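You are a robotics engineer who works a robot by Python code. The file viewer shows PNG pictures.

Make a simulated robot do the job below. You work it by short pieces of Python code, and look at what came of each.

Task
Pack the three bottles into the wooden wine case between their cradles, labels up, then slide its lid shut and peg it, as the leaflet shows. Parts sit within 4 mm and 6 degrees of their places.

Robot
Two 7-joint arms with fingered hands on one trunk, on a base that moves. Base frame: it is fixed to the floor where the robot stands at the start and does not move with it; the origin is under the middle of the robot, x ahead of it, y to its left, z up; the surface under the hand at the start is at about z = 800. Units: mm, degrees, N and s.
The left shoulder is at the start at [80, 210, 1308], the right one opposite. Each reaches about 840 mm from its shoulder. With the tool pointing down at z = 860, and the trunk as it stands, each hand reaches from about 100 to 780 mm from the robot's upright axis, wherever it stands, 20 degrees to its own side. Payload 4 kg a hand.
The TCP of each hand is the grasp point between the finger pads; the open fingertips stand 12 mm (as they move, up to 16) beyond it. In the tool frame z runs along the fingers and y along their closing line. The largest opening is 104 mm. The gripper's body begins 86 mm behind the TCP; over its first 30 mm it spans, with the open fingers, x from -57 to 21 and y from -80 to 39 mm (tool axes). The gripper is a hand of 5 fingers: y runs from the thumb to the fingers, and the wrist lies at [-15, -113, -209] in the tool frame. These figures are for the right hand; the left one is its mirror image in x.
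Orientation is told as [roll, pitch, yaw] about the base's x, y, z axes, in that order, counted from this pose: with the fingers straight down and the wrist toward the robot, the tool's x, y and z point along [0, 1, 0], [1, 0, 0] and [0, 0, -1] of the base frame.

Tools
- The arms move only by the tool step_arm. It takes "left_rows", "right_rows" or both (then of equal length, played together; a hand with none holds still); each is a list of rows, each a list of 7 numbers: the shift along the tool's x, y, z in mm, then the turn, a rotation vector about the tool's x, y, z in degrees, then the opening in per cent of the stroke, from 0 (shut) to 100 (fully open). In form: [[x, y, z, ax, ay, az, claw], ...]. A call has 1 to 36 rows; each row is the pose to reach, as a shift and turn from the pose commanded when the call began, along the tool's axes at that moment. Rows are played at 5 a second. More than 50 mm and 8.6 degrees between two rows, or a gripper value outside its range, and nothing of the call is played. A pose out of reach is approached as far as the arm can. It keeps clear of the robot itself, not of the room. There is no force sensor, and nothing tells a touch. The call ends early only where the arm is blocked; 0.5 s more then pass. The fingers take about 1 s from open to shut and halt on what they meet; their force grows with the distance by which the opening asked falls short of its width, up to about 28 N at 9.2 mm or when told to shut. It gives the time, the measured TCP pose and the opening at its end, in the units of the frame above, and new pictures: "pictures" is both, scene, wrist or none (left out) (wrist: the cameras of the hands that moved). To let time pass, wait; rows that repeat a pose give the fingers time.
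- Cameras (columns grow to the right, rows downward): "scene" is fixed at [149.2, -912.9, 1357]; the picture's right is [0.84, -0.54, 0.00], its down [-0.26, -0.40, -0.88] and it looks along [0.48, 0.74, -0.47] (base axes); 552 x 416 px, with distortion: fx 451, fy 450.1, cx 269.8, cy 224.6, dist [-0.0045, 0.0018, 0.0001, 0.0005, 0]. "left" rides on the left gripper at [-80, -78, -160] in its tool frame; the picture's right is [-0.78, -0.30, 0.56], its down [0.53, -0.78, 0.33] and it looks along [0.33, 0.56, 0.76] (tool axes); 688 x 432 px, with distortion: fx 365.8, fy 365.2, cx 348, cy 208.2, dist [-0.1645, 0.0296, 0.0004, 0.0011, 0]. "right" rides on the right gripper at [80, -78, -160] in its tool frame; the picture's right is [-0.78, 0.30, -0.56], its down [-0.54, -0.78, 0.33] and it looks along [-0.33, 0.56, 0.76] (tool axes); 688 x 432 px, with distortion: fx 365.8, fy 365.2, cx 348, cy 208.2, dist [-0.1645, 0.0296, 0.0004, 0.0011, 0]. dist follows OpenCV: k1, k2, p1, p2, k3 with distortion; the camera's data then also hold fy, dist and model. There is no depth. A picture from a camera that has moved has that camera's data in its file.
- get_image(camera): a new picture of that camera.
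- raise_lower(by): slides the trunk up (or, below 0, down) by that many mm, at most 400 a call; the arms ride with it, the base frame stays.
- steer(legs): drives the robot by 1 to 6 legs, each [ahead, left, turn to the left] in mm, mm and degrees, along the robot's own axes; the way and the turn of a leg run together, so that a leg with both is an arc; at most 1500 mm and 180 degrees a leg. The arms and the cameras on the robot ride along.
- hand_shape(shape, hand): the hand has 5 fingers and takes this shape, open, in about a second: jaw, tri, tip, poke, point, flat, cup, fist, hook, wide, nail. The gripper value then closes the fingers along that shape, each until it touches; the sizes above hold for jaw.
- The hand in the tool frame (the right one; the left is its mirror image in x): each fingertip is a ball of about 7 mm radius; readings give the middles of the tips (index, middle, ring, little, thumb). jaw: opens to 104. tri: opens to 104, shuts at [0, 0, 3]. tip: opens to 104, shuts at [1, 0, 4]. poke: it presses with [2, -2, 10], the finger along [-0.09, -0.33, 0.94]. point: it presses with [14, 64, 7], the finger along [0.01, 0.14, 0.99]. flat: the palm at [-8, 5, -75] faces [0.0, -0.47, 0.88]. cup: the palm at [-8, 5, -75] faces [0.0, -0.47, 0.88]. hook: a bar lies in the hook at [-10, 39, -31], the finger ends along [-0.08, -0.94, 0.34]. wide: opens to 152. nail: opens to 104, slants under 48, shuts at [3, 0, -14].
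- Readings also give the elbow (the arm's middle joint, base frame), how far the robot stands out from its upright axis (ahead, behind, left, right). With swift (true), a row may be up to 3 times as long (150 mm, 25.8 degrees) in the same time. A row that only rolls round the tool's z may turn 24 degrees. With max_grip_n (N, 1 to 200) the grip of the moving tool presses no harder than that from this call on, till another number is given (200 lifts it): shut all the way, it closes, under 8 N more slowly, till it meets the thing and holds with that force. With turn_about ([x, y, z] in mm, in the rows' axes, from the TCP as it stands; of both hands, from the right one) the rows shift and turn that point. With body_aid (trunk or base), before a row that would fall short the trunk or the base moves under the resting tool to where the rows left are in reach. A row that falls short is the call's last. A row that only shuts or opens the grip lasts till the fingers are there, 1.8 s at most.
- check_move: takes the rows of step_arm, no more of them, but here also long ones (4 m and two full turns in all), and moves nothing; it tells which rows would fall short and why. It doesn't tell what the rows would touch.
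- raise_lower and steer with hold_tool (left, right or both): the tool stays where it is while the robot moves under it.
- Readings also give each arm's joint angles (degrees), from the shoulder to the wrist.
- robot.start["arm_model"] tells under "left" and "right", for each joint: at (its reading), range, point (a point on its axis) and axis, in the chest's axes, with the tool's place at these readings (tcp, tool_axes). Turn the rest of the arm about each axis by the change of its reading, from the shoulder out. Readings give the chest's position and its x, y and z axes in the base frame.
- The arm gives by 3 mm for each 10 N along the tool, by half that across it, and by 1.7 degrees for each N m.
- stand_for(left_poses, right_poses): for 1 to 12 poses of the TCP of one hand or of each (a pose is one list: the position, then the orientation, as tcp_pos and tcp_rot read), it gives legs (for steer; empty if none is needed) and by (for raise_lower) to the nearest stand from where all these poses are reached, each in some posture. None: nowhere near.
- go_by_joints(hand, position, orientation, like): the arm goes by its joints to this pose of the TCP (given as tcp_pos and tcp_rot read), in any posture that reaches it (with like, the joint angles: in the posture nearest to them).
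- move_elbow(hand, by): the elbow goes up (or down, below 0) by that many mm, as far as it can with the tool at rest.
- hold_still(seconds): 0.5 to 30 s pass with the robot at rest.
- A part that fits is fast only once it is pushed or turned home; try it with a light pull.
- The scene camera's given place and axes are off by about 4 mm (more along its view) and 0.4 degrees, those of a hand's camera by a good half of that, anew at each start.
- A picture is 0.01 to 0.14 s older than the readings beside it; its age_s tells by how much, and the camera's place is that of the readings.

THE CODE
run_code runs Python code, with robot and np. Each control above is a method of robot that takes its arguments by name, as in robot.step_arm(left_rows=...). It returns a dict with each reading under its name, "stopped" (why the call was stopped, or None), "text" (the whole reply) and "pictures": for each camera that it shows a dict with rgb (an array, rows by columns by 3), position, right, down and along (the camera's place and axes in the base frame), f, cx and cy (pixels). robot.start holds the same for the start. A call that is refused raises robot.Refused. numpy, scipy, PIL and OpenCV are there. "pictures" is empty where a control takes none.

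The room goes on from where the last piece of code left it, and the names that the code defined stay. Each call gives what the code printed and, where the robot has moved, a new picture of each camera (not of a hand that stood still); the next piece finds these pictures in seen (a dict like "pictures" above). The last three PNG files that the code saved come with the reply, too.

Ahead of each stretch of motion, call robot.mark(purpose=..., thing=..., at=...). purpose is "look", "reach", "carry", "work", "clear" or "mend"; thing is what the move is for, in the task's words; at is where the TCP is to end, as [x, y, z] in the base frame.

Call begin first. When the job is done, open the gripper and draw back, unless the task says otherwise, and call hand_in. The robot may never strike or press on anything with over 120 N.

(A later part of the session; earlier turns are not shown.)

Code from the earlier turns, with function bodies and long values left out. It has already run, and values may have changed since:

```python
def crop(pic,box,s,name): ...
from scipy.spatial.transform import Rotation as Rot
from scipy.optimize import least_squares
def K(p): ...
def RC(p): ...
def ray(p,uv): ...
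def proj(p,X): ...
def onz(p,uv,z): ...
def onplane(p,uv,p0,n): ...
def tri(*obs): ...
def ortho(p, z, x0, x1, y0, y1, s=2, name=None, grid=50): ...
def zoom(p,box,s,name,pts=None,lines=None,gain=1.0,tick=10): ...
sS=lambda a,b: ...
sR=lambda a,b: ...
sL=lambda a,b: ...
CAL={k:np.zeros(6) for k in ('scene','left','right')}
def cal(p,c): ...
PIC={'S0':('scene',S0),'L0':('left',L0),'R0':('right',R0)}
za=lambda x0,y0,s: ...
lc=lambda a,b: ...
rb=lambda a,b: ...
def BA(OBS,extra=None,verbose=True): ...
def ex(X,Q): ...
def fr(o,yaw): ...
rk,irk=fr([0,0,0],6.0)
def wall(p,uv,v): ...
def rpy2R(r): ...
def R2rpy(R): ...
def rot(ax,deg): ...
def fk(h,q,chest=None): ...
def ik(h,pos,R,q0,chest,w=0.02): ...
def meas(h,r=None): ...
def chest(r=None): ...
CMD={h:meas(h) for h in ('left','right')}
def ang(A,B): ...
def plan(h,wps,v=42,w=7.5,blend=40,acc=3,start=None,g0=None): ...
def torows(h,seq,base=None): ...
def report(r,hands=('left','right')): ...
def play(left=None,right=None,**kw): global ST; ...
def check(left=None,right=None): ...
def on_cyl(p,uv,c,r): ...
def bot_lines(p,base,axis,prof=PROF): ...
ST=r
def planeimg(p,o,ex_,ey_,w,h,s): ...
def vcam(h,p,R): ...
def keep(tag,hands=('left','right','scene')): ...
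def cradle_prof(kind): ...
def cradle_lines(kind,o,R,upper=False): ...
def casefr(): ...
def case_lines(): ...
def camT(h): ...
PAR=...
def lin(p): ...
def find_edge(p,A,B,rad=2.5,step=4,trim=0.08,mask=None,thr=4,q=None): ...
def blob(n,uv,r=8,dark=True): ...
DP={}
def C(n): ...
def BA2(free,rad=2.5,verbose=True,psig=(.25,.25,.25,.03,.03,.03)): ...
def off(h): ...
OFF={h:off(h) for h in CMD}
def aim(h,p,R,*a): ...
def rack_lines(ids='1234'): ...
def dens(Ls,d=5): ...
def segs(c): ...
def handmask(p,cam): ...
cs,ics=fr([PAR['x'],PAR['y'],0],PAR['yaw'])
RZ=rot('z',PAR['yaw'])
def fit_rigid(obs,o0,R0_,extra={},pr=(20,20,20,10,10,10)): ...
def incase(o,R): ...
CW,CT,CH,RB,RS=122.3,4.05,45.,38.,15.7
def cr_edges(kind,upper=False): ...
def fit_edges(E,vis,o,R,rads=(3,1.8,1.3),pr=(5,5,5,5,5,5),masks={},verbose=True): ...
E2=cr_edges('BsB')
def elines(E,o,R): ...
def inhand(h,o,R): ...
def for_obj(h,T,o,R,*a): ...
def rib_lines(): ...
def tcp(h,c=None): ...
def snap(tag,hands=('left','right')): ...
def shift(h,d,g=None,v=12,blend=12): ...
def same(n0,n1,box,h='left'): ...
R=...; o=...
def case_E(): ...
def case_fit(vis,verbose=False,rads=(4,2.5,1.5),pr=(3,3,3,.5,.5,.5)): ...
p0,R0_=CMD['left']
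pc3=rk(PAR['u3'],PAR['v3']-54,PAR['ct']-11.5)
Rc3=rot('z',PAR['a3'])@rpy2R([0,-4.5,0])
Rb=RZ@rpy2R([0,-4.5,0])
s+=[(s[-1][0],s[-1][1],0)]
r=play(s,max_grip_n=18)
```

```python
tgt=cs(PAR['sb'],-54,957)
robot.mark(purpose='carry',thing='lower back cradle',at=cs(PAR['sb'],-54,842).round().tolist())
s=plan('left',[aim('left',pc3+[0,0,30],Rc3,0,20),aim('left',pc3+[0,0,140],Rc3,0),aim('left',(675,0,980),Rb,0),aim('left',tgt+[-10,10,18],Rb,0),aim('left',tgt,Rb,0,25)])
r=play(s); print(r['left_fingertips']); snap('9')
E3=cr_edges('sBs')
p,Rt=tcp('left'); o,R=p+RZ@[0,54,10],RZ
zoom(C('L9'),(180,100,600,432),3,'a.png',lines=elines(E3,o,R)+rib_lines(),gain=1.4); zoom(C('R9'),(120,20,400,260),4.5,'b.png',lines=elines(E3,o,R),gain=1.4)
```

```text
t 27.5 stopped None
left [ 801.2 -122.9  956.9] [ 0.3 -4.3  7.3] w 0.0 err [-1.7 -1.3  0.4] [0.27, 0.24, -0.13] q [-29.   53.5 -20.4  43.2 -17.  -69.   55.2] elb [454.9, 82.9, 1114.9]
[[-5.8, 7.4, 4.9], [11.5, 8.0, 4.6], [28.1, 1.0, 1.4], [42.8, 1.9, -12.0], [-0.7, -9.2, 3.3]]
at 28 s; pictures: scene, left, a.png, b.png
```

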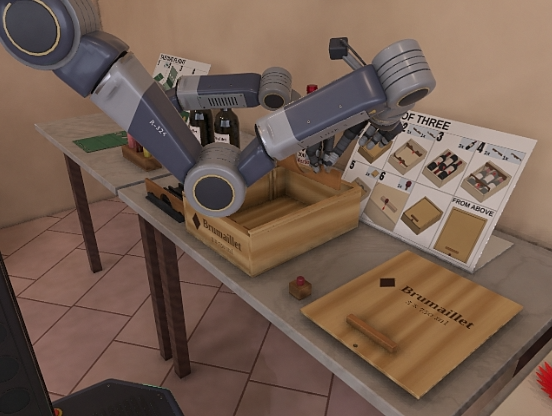

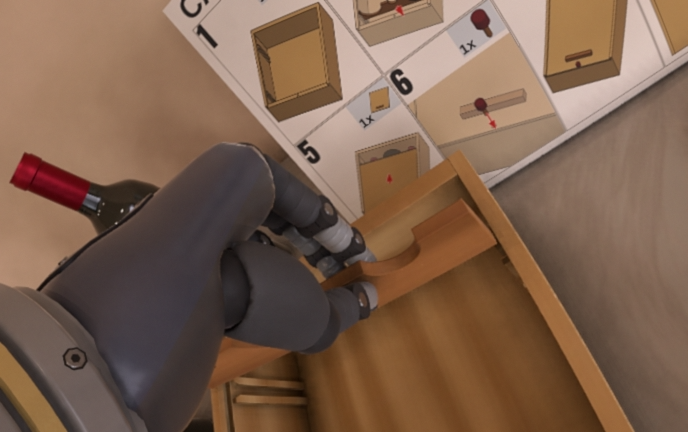

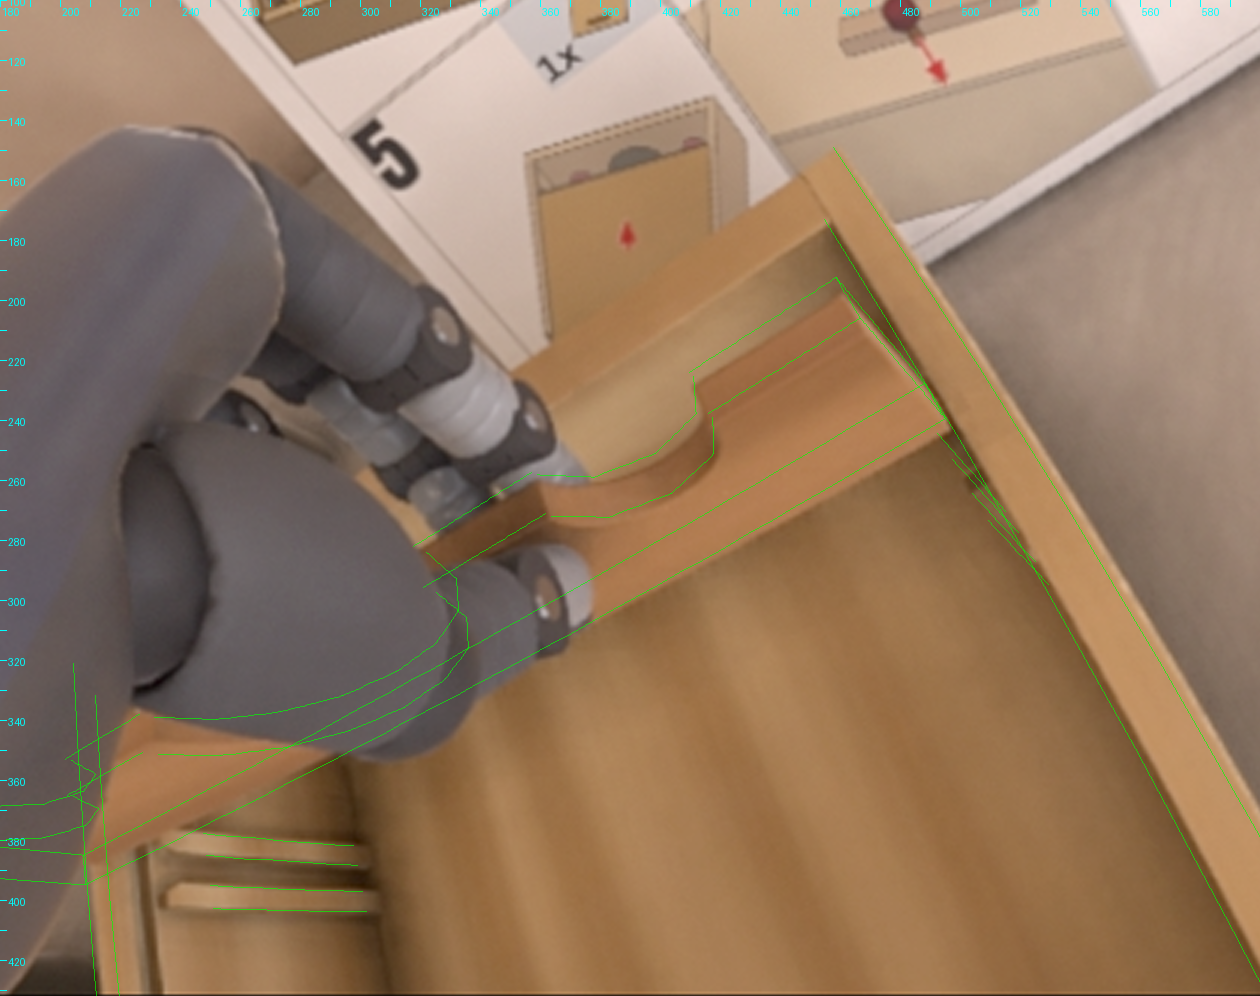

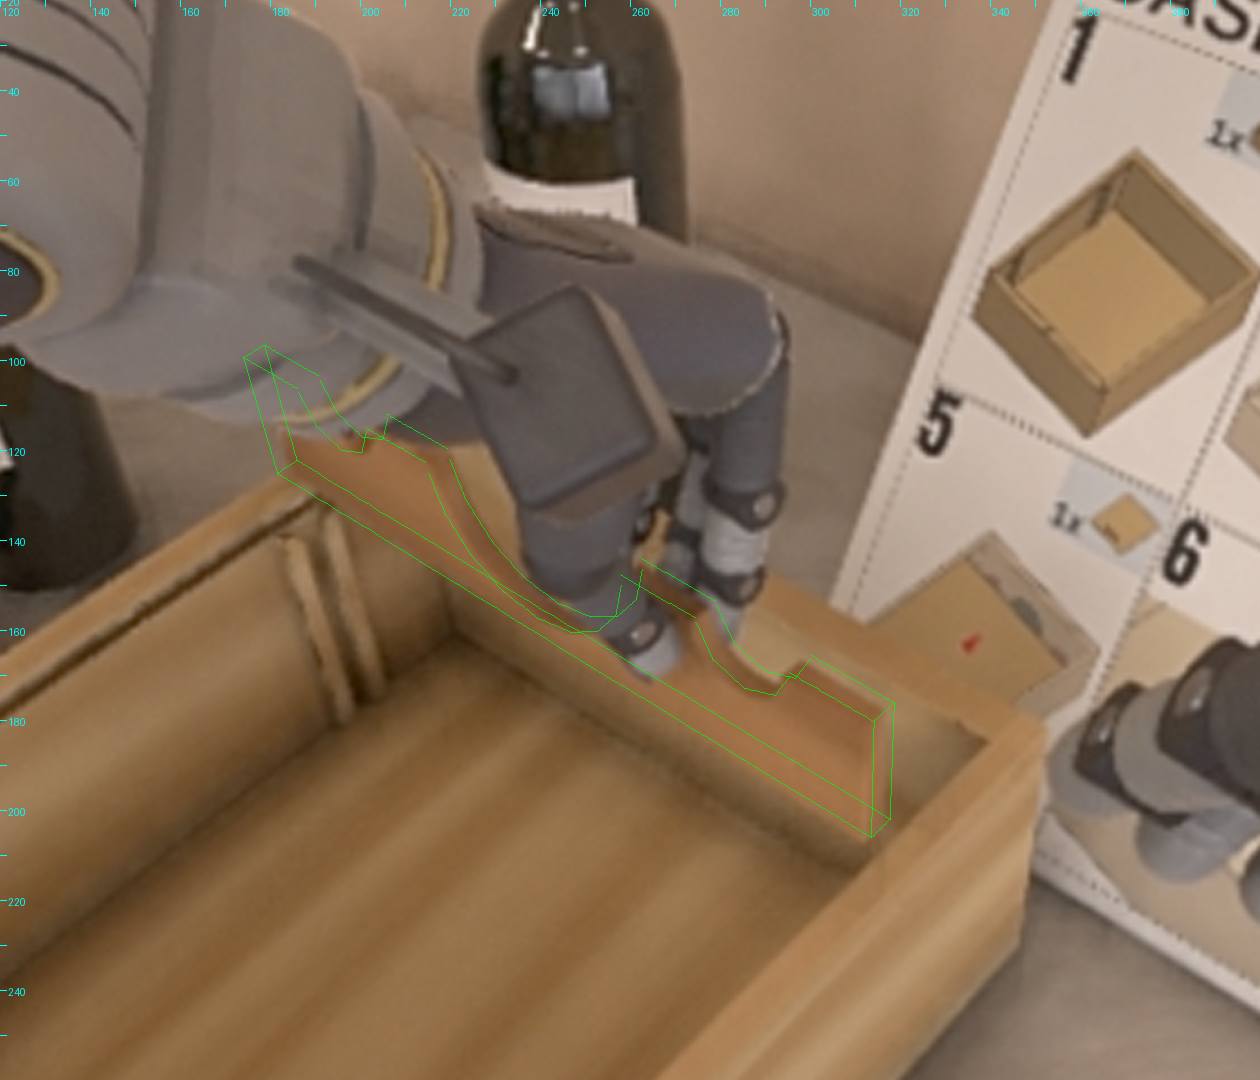

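```python
def register(n,ks,rads=(3,1.8),sig=(.8,.8,.8,.1,.1,.1),mask=True,verbose=True):
    cam,p=PIC[n]; D=segs(PAR); DP.setdefault(n,np.zeros(6)); m=handmask(p,cam) if mask else None
    for rad in rads:
        ob=[]
        for k in ks:
            k,tr=(k,(0,1)) if isinstance(k,str) else (k[0],k[1:]); A,B=D[k]; A,B=A+tr[0]*(B-A),A+tr[1]*(B-A)
            f=find_edge(p,A,B,rad=rad,q=C(n),mask=m)
            if f: ob.append((k,A+np.outer([x[0] for x in f],B-A),np.array([x[1] for x in f]),np.array([x[2] for x in f])))
        er=lambda e,q:((proj(q,e[1])-e[2])*e[3]).sum(1)
        def res(x):
            q=cal(p,CAL[cam]+x); return np.concatenate([er(e,q)/(.3*np.sqrt(max(1,len(e[1])/3))) for e in ob]+[x/np.array(sig)])
        DP[n]=least_squares(res,DP[n],loss='soft_l1',f_scale=1.5).x
    if verbose: print(n,DP[n].round(2).tolist(),[(e[0],len(e[1]),round(float(er(e,C(n)).mean()),1)) for e in ob])
register('L9',['oR',('iR',0,.72),('oB',.68,1),'rbL0','rbL1','rbL2','rbL3',('oL',.6,.85)],mask=False)
register('R9',[('oL',0,.75),'iR','fo','bR','vFR','vBR','rbL0','rbL2','rfL0','rfL2',('oB',.8,1)])
a9=za(180,100,3); b9=za(120,20,4.5)
ob=[('L9',(CT,-CW,0),a9(843,295)),('L9',(-CT,-CW,-45),a9(948,430)),('L9',(CT,-80-RS,0),a9(695,381)),('L9',(-CT,-CW,0),a9(864,334)),('L9',(CT,-80+RS,0),a9(538,483)),
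    ('R9',(-CT,-CW,-45),b9(866,843)),('R9',(-CT,CW,-45),b9(284,468)),('R9',(CT,-CW,0),b9(890,707)),('R9',(CT,-80-RS,0),b9(808,660))]
o,R=fit_rigid(ob,o,R); print(incase(o,R))
LV3=['landb3','landf3',('flatf',.62,1),('flatf',.08,.27),'endRf','capRn',('landb2',.3,1),'arcb2']; RV3=['landb3','endRb',('flatf',0,1),'capRf',('endLf',.65,1),'arcb2']
o,R=fit_edges(E3,{'L9':LV3,'R9':RV3},o,R,rads=(2,1.5)); print(incase(o,R))
zoom(C('L9'),(180,100,600,432),3,'a.png',lines=elines(E3,o,R)+rib_lines(),gain=1.4); zoom(C('R9'),(160,90,360,230),6,'b.png',lines=elines(E3,o,R),gain=1.4)
```

```text
L9 [-0.56, 0.17, 0.97, 0.09, 0.21, 0.07] [('oR', 7, -0.3), ('iR', 14, 0.2), ('oB', 16, 0.0), ('rbL0', 12, -0.0), ('rbL1', 12, -0.0), ('rbL2', 11, 0.1), ('rbL3', 12, 0.1), ('oL', 11, -0.0)]
R9 [-0.56, -0.76, 0.69, -0.03, -0.08, -0.05] [('oL', 49, 0.1), ('iR', 60, -0.1), ('fo', 43, -0.0), ('bR', 54, -0.2), ('vFR', 10, -0.1), ('rbL0', 7, -0.0), ('rbL2', 6, 0.4), ('rfL0', 8, -0.2), ('rfL2', 8, 0.0), ('oB', 3, 0.0)]
res [-0.2, -0.7, -0.2, -0.2, 0.0, 0.6, 0.5, 0.1, -0.4, -1.8, -0.5, 0.2, -0.1, 0.5, -0.9, 1.0, -0.9, 0.5] {}
([274.63, 0.93, 963.44], [0.31, -0.63, -1.09])
sd [0.26, 0.13, 0.45, 0.22, 0.21, 0.11] [('L9', 'landb3', 10, -0.2), ('L9', 'landf3', 13, 0.9), ('L9', 'flatf', 36, 0.2), ('L9', 'flatf', 5, -0.0), ('L9', 'endRf', 5, -0.1), ('L9', 'capRn', 3, -0.4), ('L9', 'landb2', 6, -0.2), ('L9', 'arcb2', 3, -0.5), ('L9', 'arcb2', 5, -0.2), ('L9', 'arcb2', 4, -0.4), ('L9', 'arcb2', 2, 0.3), ('R9', 'landb3', 5, -0.2), ('R9', 'endRb', 5, 0.0), ('R9', 'flatf', 31, 0.2), ('R9', 'capRf', 2, 0.2), ('R9', 'endLf', 2, 0.3), ('R9', 'arcb2', 2, 0.6), ('R9', 'arcb2', 2, 0.1), ('R9', 'arcb2', 2, -0.3), ('R9', 'arcb2', 1, 1.1)]
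([274.69, 0.73, 962.94], [-1.2, -0.43, -1.77])
at 28 s; pictures: a.png, b.png
```

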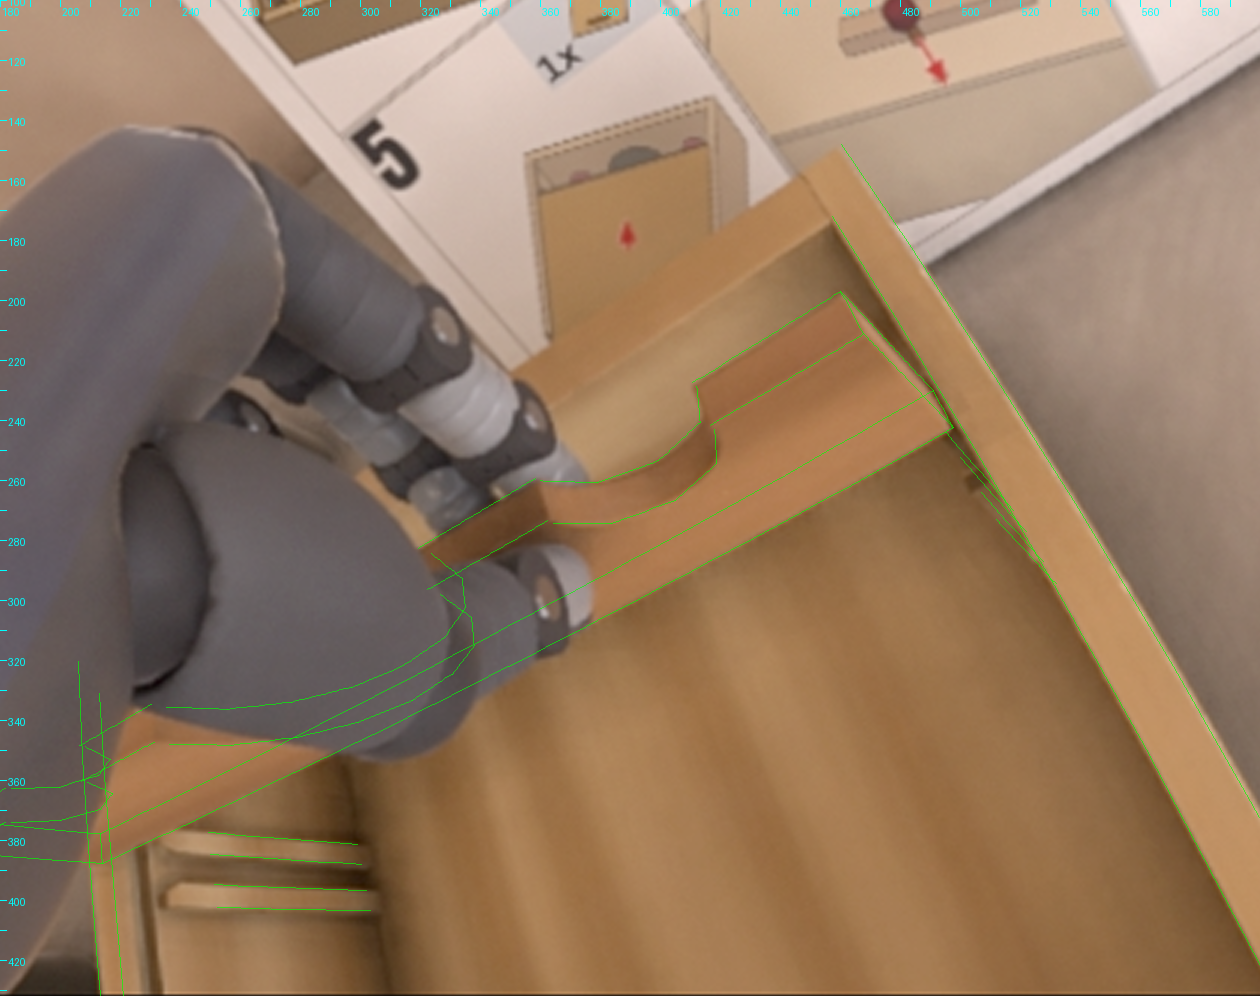

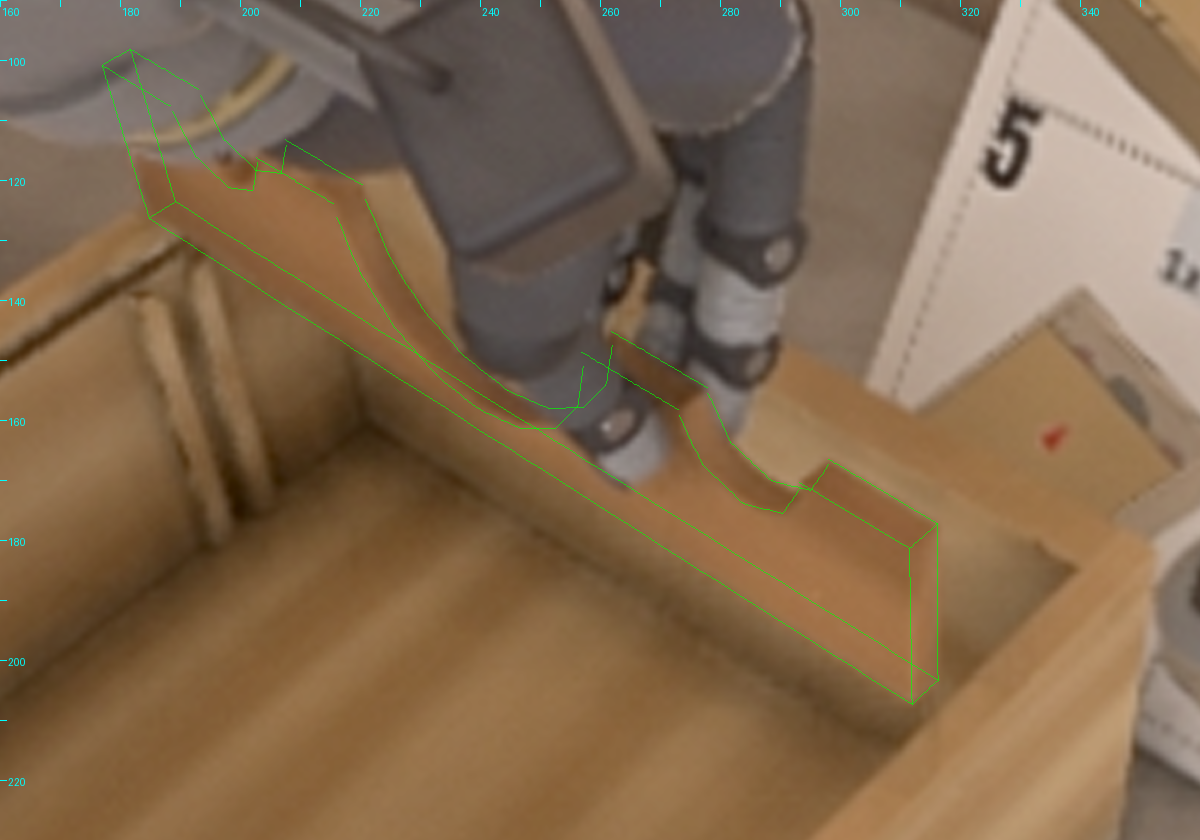

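```python
def rel(h,o,R,od,Rd,*a):
    M=Rd@R.T; p,Rc=CMD[h]; return (od+M@(p-o),M@Rc)+tuple(a)
s=plan('left',[rel('left',o,R,cs(PAR['sb'],0,962),RZ,0,6),rel('left',o,R,cs(PAR['sb'],0,947),RZ,0,7)],blend=12)
r=play(s); snap('10')
register('L10',['oR',('iR',0,.72),('oB',.68,1),'rbL0','rbL1','rbL2','rbL3',('oL',.6,.78)],mask=False)
register('R10',[('oL',0,.7),'iR','fo','bR','vFR','vBR','rbL0','rfL0','rfL2',('oB',.85,1)])
o,R=fit_edges(E3,{'L10':LV3,'R10':RV3},cs(PAR['sb'],0,947),RZ,rads=(3,2,1.5)); print(incase(o,R))
zoom(C('L10'),(180,100,600,432),3,'a.png',lines=elines(E3,o,R)+rib_lines(),gain=1.4); zoom(C('R10'),(160,90,360,230),6,'b.png',gain=1.4)
```

```text
t 29.4 stopped None
left [ 802.8 -122.   938.4] [ 1.4 -4.2  9.1] w 0.4 err [-0.9  0.1 -1. ] [0.2, -0.08, -0.02] q [-30.3  54.7 -20.7  37.8 -18.5 -67.6  58.7] elb [458.6, 75.9, 1117.9]
L10 [-0.84, 0.08, -1.11, 0.02, -0.07, 0.09] [('oR', 29, 0.3), ('iR', 12, -0.3), ('oB', 13, -0.1), ('rbL0', 10, -0.1), ('rbL1', 10, -0.3), ('rbL2', 5, 1.0), ('rbL3', 3, -0.5), ('oL', 6, 0.1)]
R10 [-0.53, -0.87, 0.85, -0.05, -0.05, -0.01] [('oL', 46, 0.1), ('iR', 60, -0.1), ('fo', 43, -0.1), ('bR', 54, -0.1), ('vFR', 10, -0.1), ('rbL0', 7, 0.1), ('rfL0', 8, -0.1), ('rfL2', 8, 0.0), ('oB', 5, -0.1)]
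sd [0.33, 0.17, 0.63, 0.29, 0.24, 0.17] [('L10', 'landb3', 6, -0.1), ('L10', 'landf3', 5, -0.3), ('L10', 'flatf', 5, -0.1), ('L10', 'flatf', 1, 0.1), ('L10', 'endRf', 6, 0.0), ('L10', 'capRn', 2, 0.0), ('L10', 'landb2', 5, 0.1), ('L10', 'arcb2', 3, -0.2), ('L10', 'arcb2', 4, 0.9), ('L10', 'arcb2', 1, 0.4), ('R10', 'landb3', 2, -0.7), ('R10', 'endRb', 3, -0.1), ('R10', 'flatf', 8, -0.8), ('R10', 'endLf', 1, 0.3), ('R10', 'arcb2', 2, 0.2), ('R10', 'arcb2', 2, 1.0), ('R10', 'arcb2', 1, 0.1)]
([273.43, -1.4, 951.39], [-1.02, -0.36, -1.54])
at 29 s; pictures: scene, left, a.png, b.png
```

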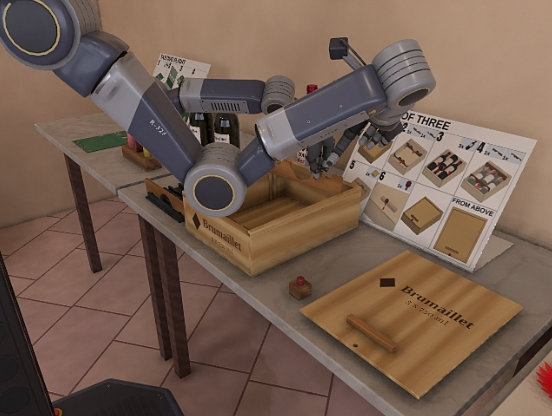

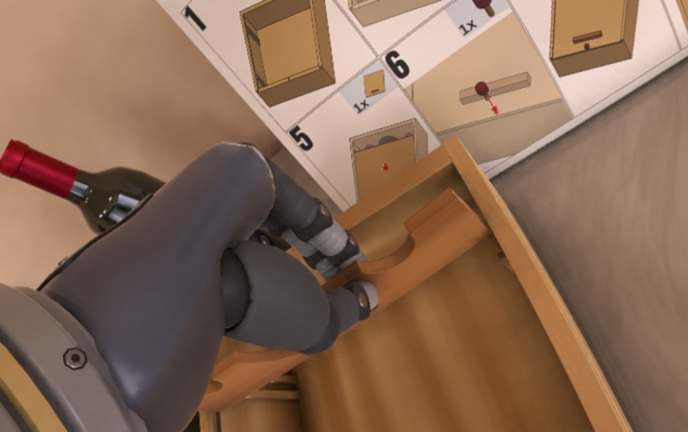

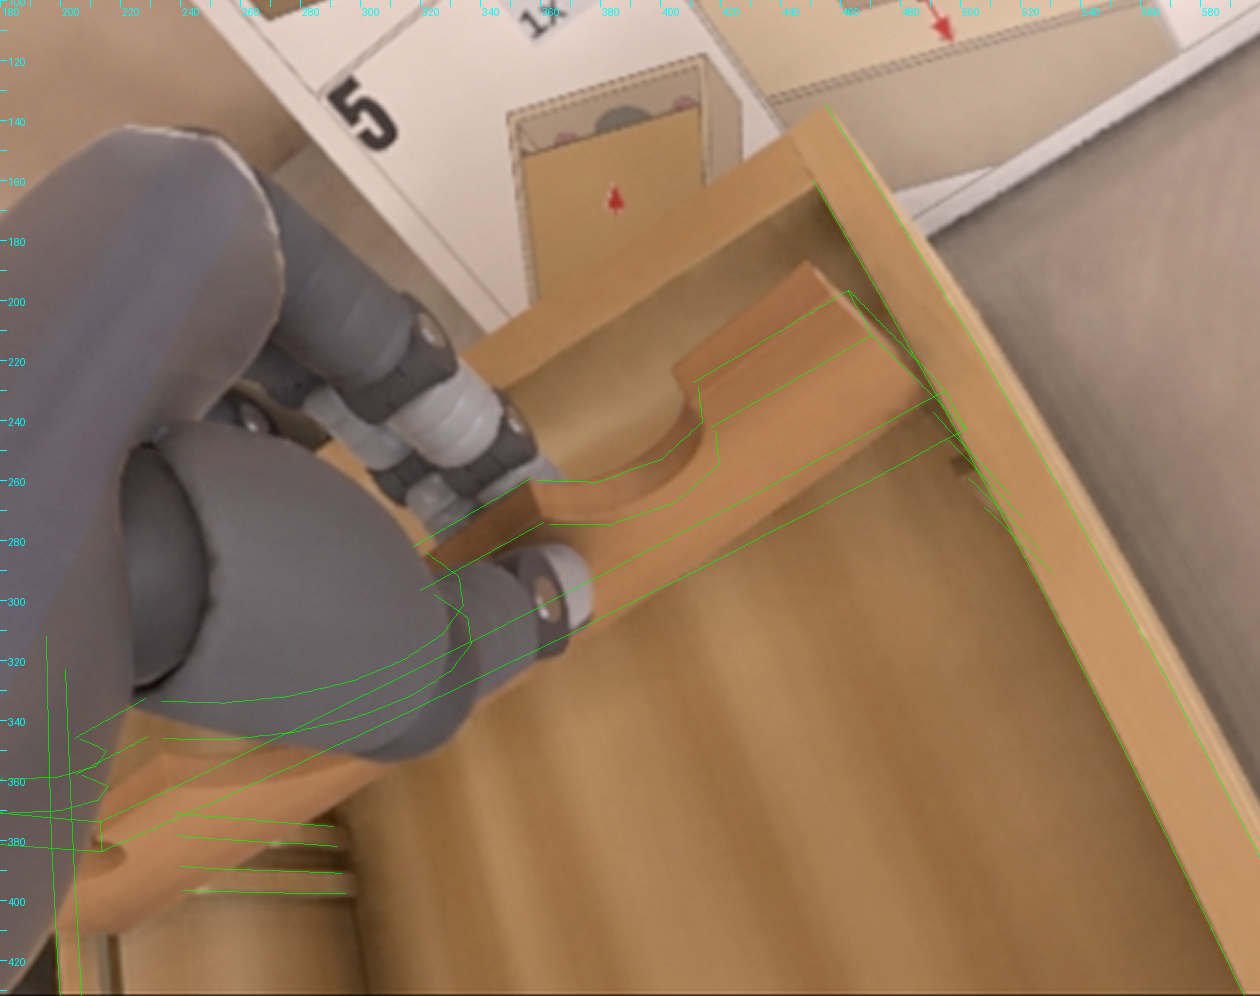

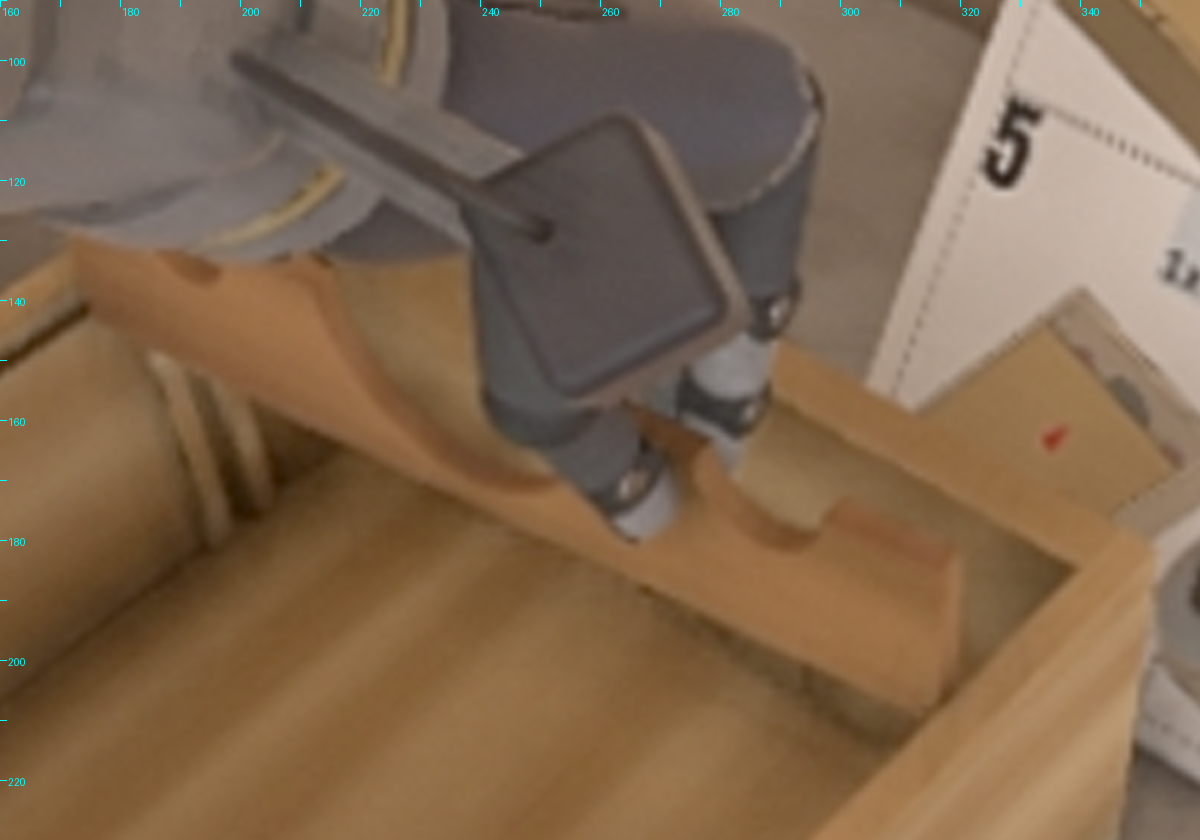

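```python
print(ST['left_fingertips'])
register('L10',['oR',('iR',0,.72),('oB',.68,1),'rbL0'],mask=False)
b10=za(160,90,6)
ob=[('L10',(CT,-CW,0),a9(807,261)),('L10',(CT,-80-RS,0),a9(671,368)),('L10',(-CT,-CW,0),a9(829,296)),('L10',(CT,-80+RS,0),a9(530,483)),('L10',(CT,80-RS,0),a9(92,838)),('L10',(CT,RB,0),a9(162,752)),
    ('R10',(-CT,-CW,-45),b10(935,715)),('R10',(CT,-CW,0),b10(960,552)),('R10',(CT,-80-RS,0),b10(845,497)),('R10',(-CT,CW,-45),b10(90,318))]
o,R=fit_rigid(ob,o,R); print(incase(o,R))
o,R=fit_edges(E3,{'L10':['landb3',('flatf',.62,1),('flatf',.05,.27),'endRf','capRn',('landb2',.3,1),'arcb2'],'R10':['landb3','endRb',('flatf',0,1),('endLf',.55,1),'arcb2']},o,R,rads=(2,1.5)); print(incase(o,R))
print([ics(o+R@np.array(c)).round(1).tolist() for c in [(0,CW,-45),(0,-CW,-45)]])
p,Rt=tcp('left'); print('tips in cradle frame',[(R.T@(p+Rt@np.array(t)-o)).round(1).tolist() for t in ST['left_fingertips']])
zoom(C('L10'),(180,100,600,432),3,'a.png',lines=elines(E3,o,R),gain=1.4); zoom(C('L10'),(270,190,420,330),8,'b.png',gain=1.4); zoom(C('L9'),(270,190,420,330),8,'c.png',gain=1.4)
```

```text
[[-0.9, 8.4, 5.1], [11.1, 7.4, 4.3], [28.1, 1.0, 1.4], [42.8, 1.9, -12.0], [1.4, -8.4, 2.6]]
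L10 [-0.66, 0.06, -1.6, 0.0, 0.01, 0.0] [('oR', 30, 0.2), ('iR', 12, -0.2), ('oB', 13, -0.0), ('rbL0', 10, -0.0)]
res [-0.9, 0.1, 0.2, -0.1, 1.1, 0.8, -0.8, -0.5, -0.1, -7.3, 0.0, 3.7, 1.5, 0.4, 0.4, -0.5, 0.1, 0.2, -0.5, 0.4] {}
([267.12, 1.48, 946.11], [-0.63, -2.51, 7.08])
sd [0.28, 0.16, 0.48, 0.19, 0.23, 0.11] [('L10', 'landb3', 10, 0.2), ('L10', 'flatf', 24, 0.3), ('L10', 'flatf', 7, -0.0), ('L10', 'endRf', 5, -0.1), ('L10', 'capRn', 2, -0.3), ('L10', 'landb2', 6, 0.2), ('L10', 'arcb2', 3, -0.4), ('L10', 'arcb2', 3, -0.0), ('L10', 'arcb2', 4, -0.5), ('L10', 'arcb2', 3, 0.0), ('R10', 'landb3', 3, -0.1), ('R10', 'endRb', 5, 0.2), ('R10', 'flatf', 36, -0.2), ('R10', 'endLf', 2, 0.1), ('R10', 'arcb2', 2, 0.1), ('R10', 'arcb2', 2, 0.2), ('R10', 'arcb2', 2, -0.3), ('R10', 'arcb2', 2, 1.0)]
([267.42, 0.87, 948.36], [-1.42, 0.51, 5.84])
[[254.6, 121.4, 900.4], [279.5, -121.9, 906.3]]
tips in cradle frame [[10.7, -56.5, -15.6], [10.5, -44.5, -14.3], [5.1, -27.3, -11.0], [5.9, -13.3, 3.2], [-6.1, -53.1, -14.4]]
at 29 s; pictures: a.png, b.png, c.png
```

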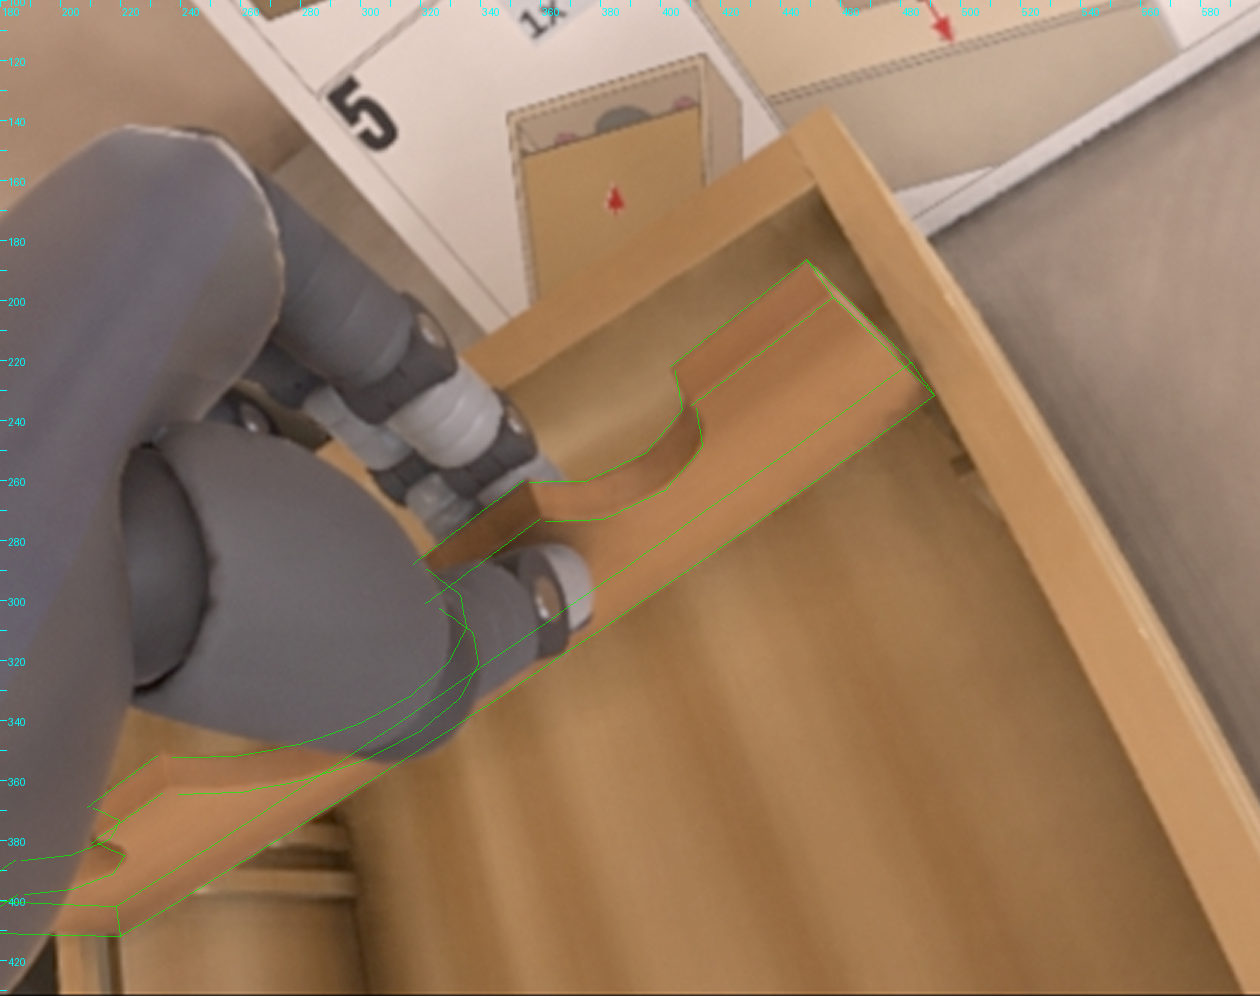

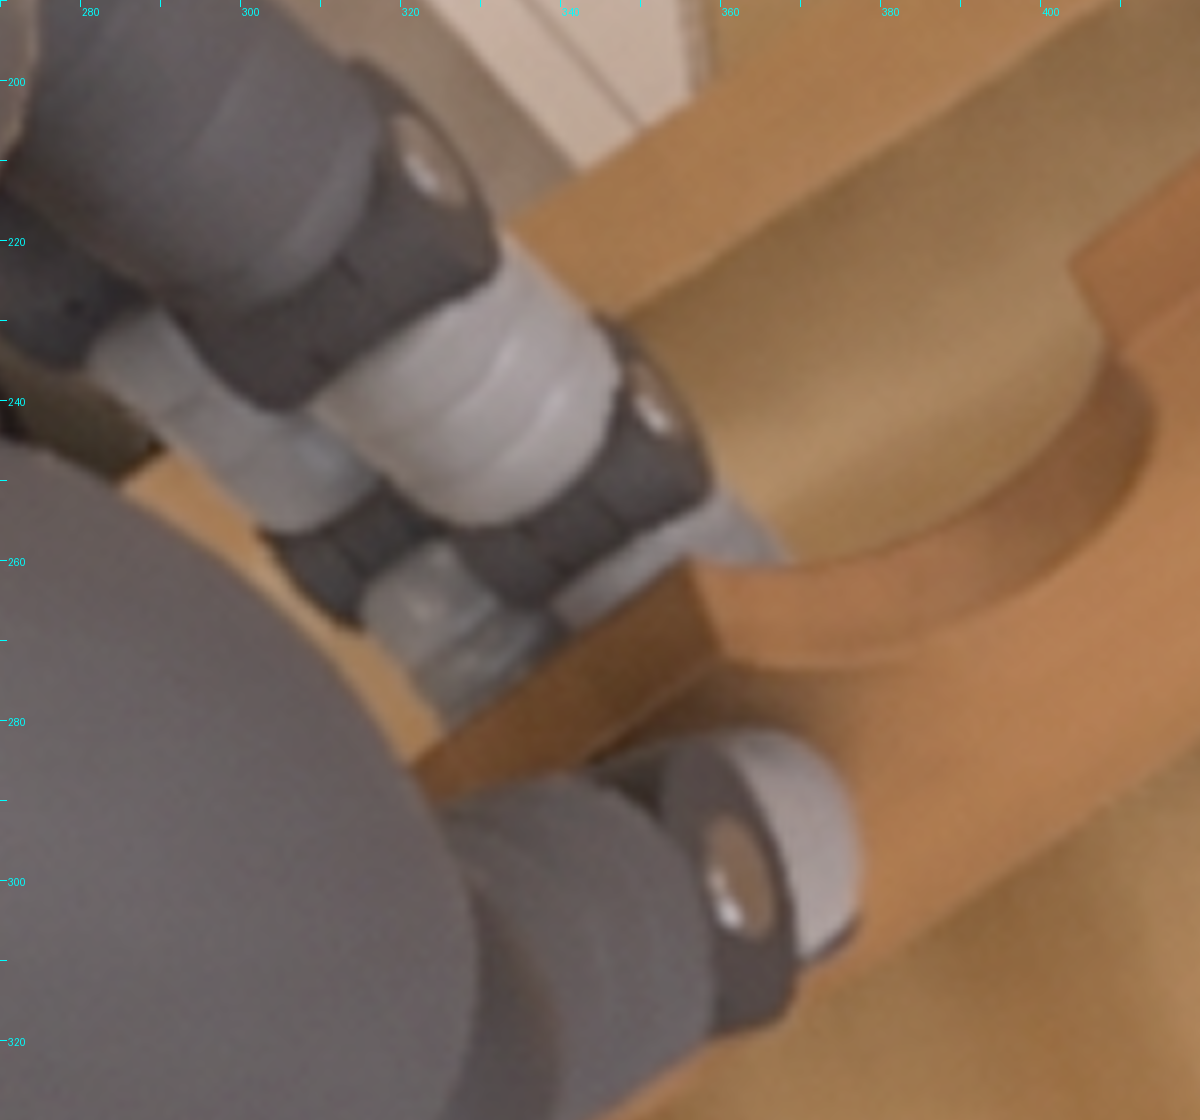

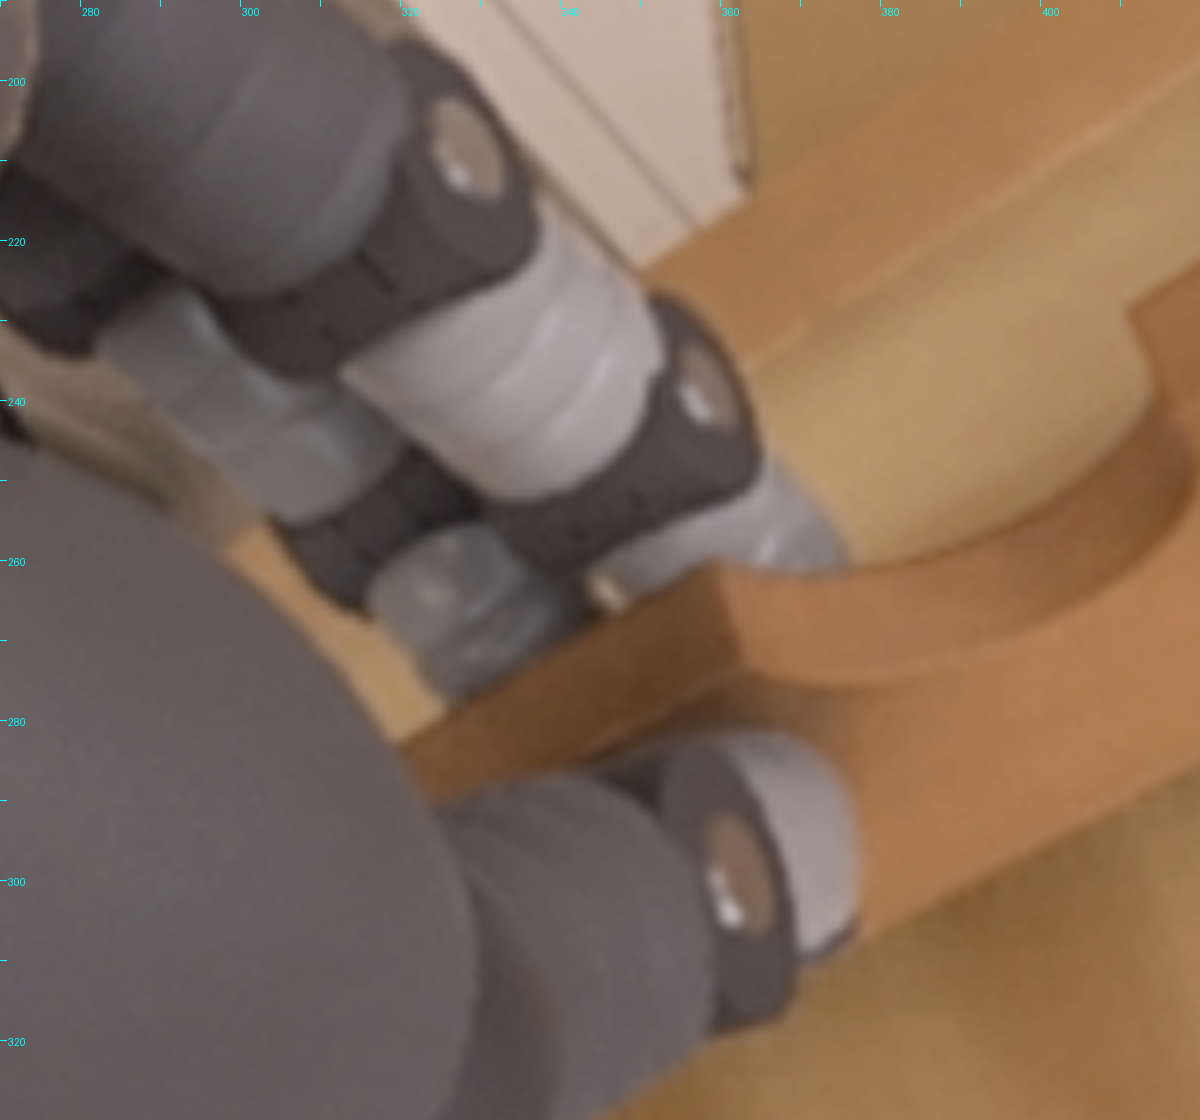

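```python
robot.mark(purpose='mend',thing='lower back cradle',at=cs(PAR['sb'],-54,940).round().tolist())
s=plan('left',[rel('left',o,R,cs(PAR['sb'],0,949.5),RZ,0,5)],blend=12)
r=play(s); snap('11'); print(ST['left_fingertips'])
def look3(t,z):
    register('L'+t,['oR',('iR',0,.72),('oB',.68,1),'rbL0','rbL1'],mask=False,verbose=False)
    register('R'+t,[('oL',0,.7),'iR','fo','bR','vFR','vBR','rbL0','rfL0','rfL2',('oB',.85,1)],verbose=False)
    o,R=fit_edges(E3,{'L'+t:['landb3',('flatf',.62,1),('flatf',.05,.27),'endRf','capRn',('landb2',.3,1),'arcb2'],'R'+t:['landb3','endRb',('flatf',0,1),('endLf',.55,1),'arcb2']},cs(PAR['sb'],0,z),RZ,rads=(4,2.5,1.5)); print(incase(o,R))
    zoom(C('L'+t),(180,100,600,432),3,'a.png',lines=elines(E3,o,R)+rib_lines(),gain=1.4); zoom(C('R'+t),(160,90,360,230),6,'b.png',lines=elines(E3,o,R),gain=1.4)
    return o,R
o,R=look3('11',949.5)
```

```text
t 30.7 stopped None
left [ 803.1 -123.9  938.4] [ 2.8 -4.5  3.2] w 0.6 err [-1.5 -0.7 -0.8] [0.15, 0.07, 0.03] q [-29.1  53.1 -21.2  40.7 -16.8 -65.8  52.2] elb [456.5, 83.2, 1114.4]
[[-6.5, 5.7, 5.9], [10.3, 8.9, 5.1], [28.1, 1.0, 1.4], [42.8, 1.9, -12.0], [2.5, -9.7, 2.5]]
sd [0.44, 0.28, 0.7, 0.33, 0.38, 0.18] [('L11', 'flatf', 2, 0.3), ('L11', 'flatf', 2, -0.0), ('L11', 'endRf', 4, 0.1), ('L11', 'landb2', 4, 0.2), ('L11', 'arcb2', 2, 0.1), ('L11', 'arcb2', 1, -1.2), ('R11', 'endRb', 1, -0.3), ('R11', 'flatf', 3, -0.3), ('R11', 'endLf', 1, 0.1), ('R11', 'arcb2', 2, -0.2), ('R11', 'arcb2', 1, 0.4), ('R11', 'arcb2', 1, -0.6)]
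([277.34, -0.28, 944.49], [-0.66, 0.14, 1.02])
at 31 s; pictures: scene, left, a.png, b.png
```

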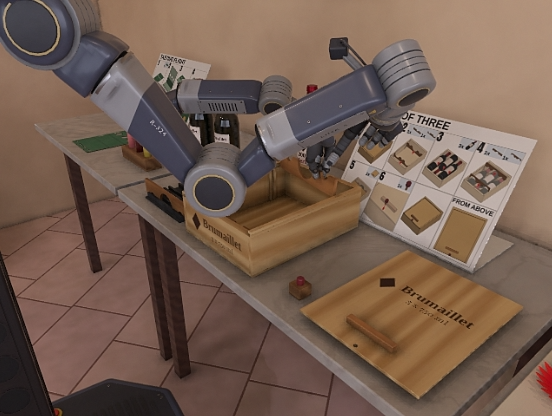

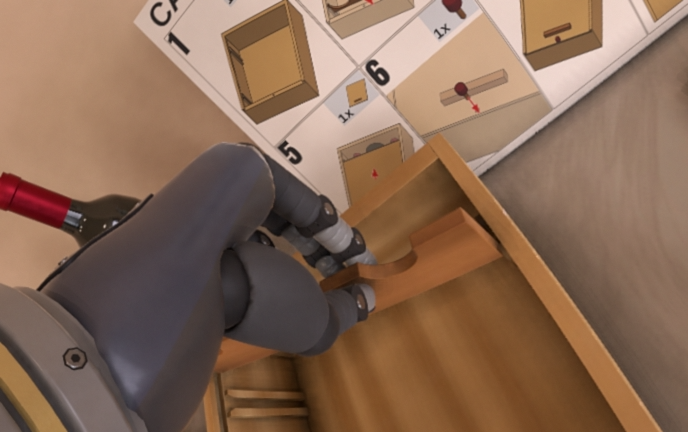

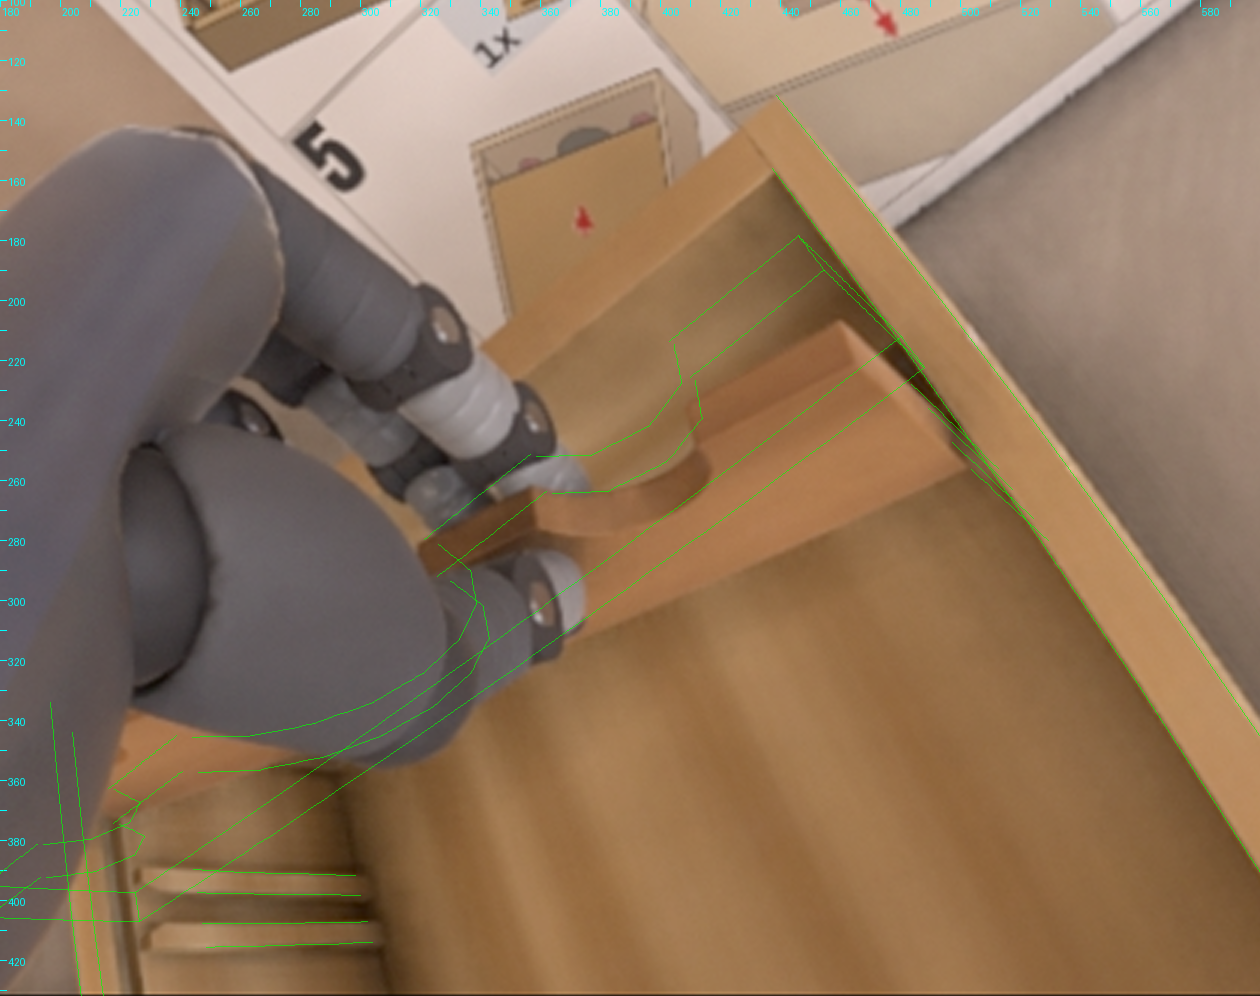

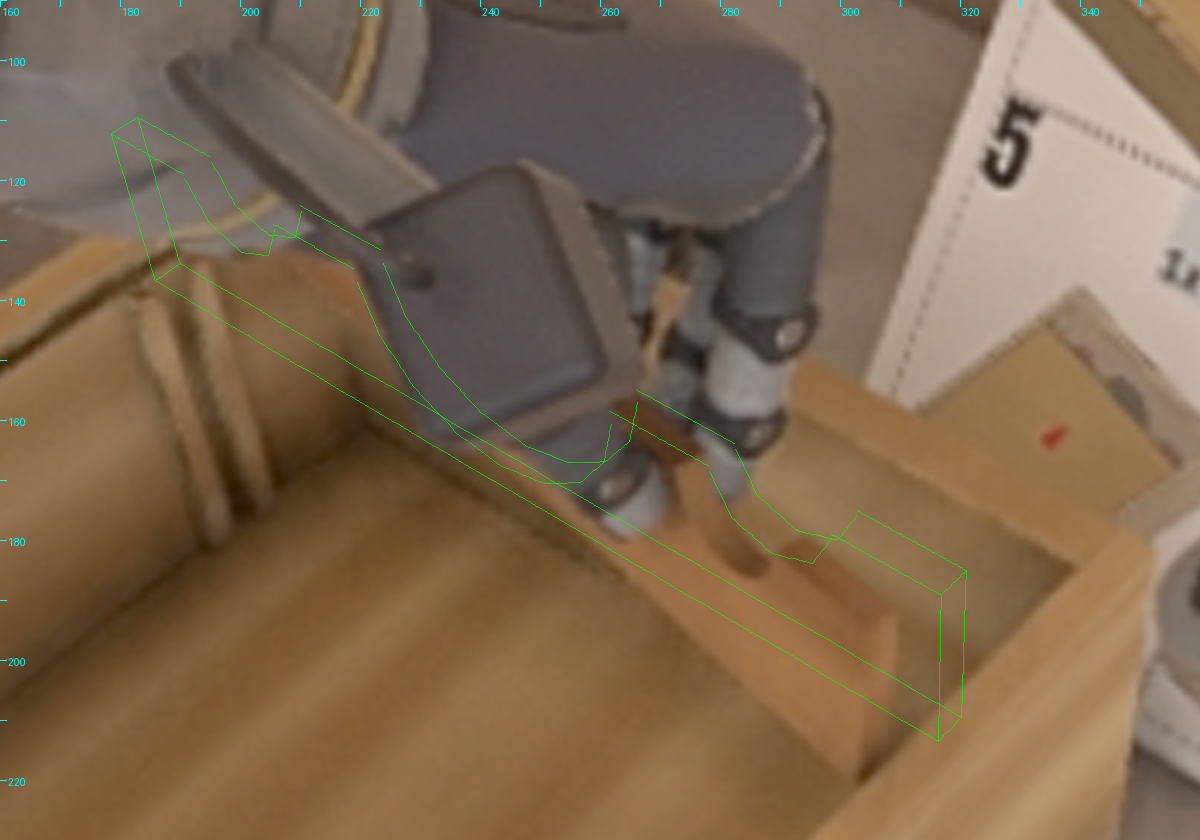

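```python
import time
for i in range(4):
    g=robot.get_image(camera='left'); print(g.get('time'),g.get('left_fingertips'),g.get('left_width'),g['text'][:80] if i==0 else '')
    time.sleep(.3)
snap('12')
register('L12',['oR',('iR',0,.72),('oB',.68,1),'rbL0','rbL1'],mask=False,verbose=False)
register('R12',[('oL',0,.7),'iR','fo','bR','vFR','vBR','rbL0','rfL0','rfL2',('oB',.85,1)],verbose=False)
zoom(C('L12'),(180,100,600,432),3,'a.png',gain=1.4); zoom(C('R12'),(160,90,360,230),6,'b.png',gain=1.4)
```

```text
None None None taken
None None None 
None None None 
None None None
at 31 s; pictures: a.png, b.png
```

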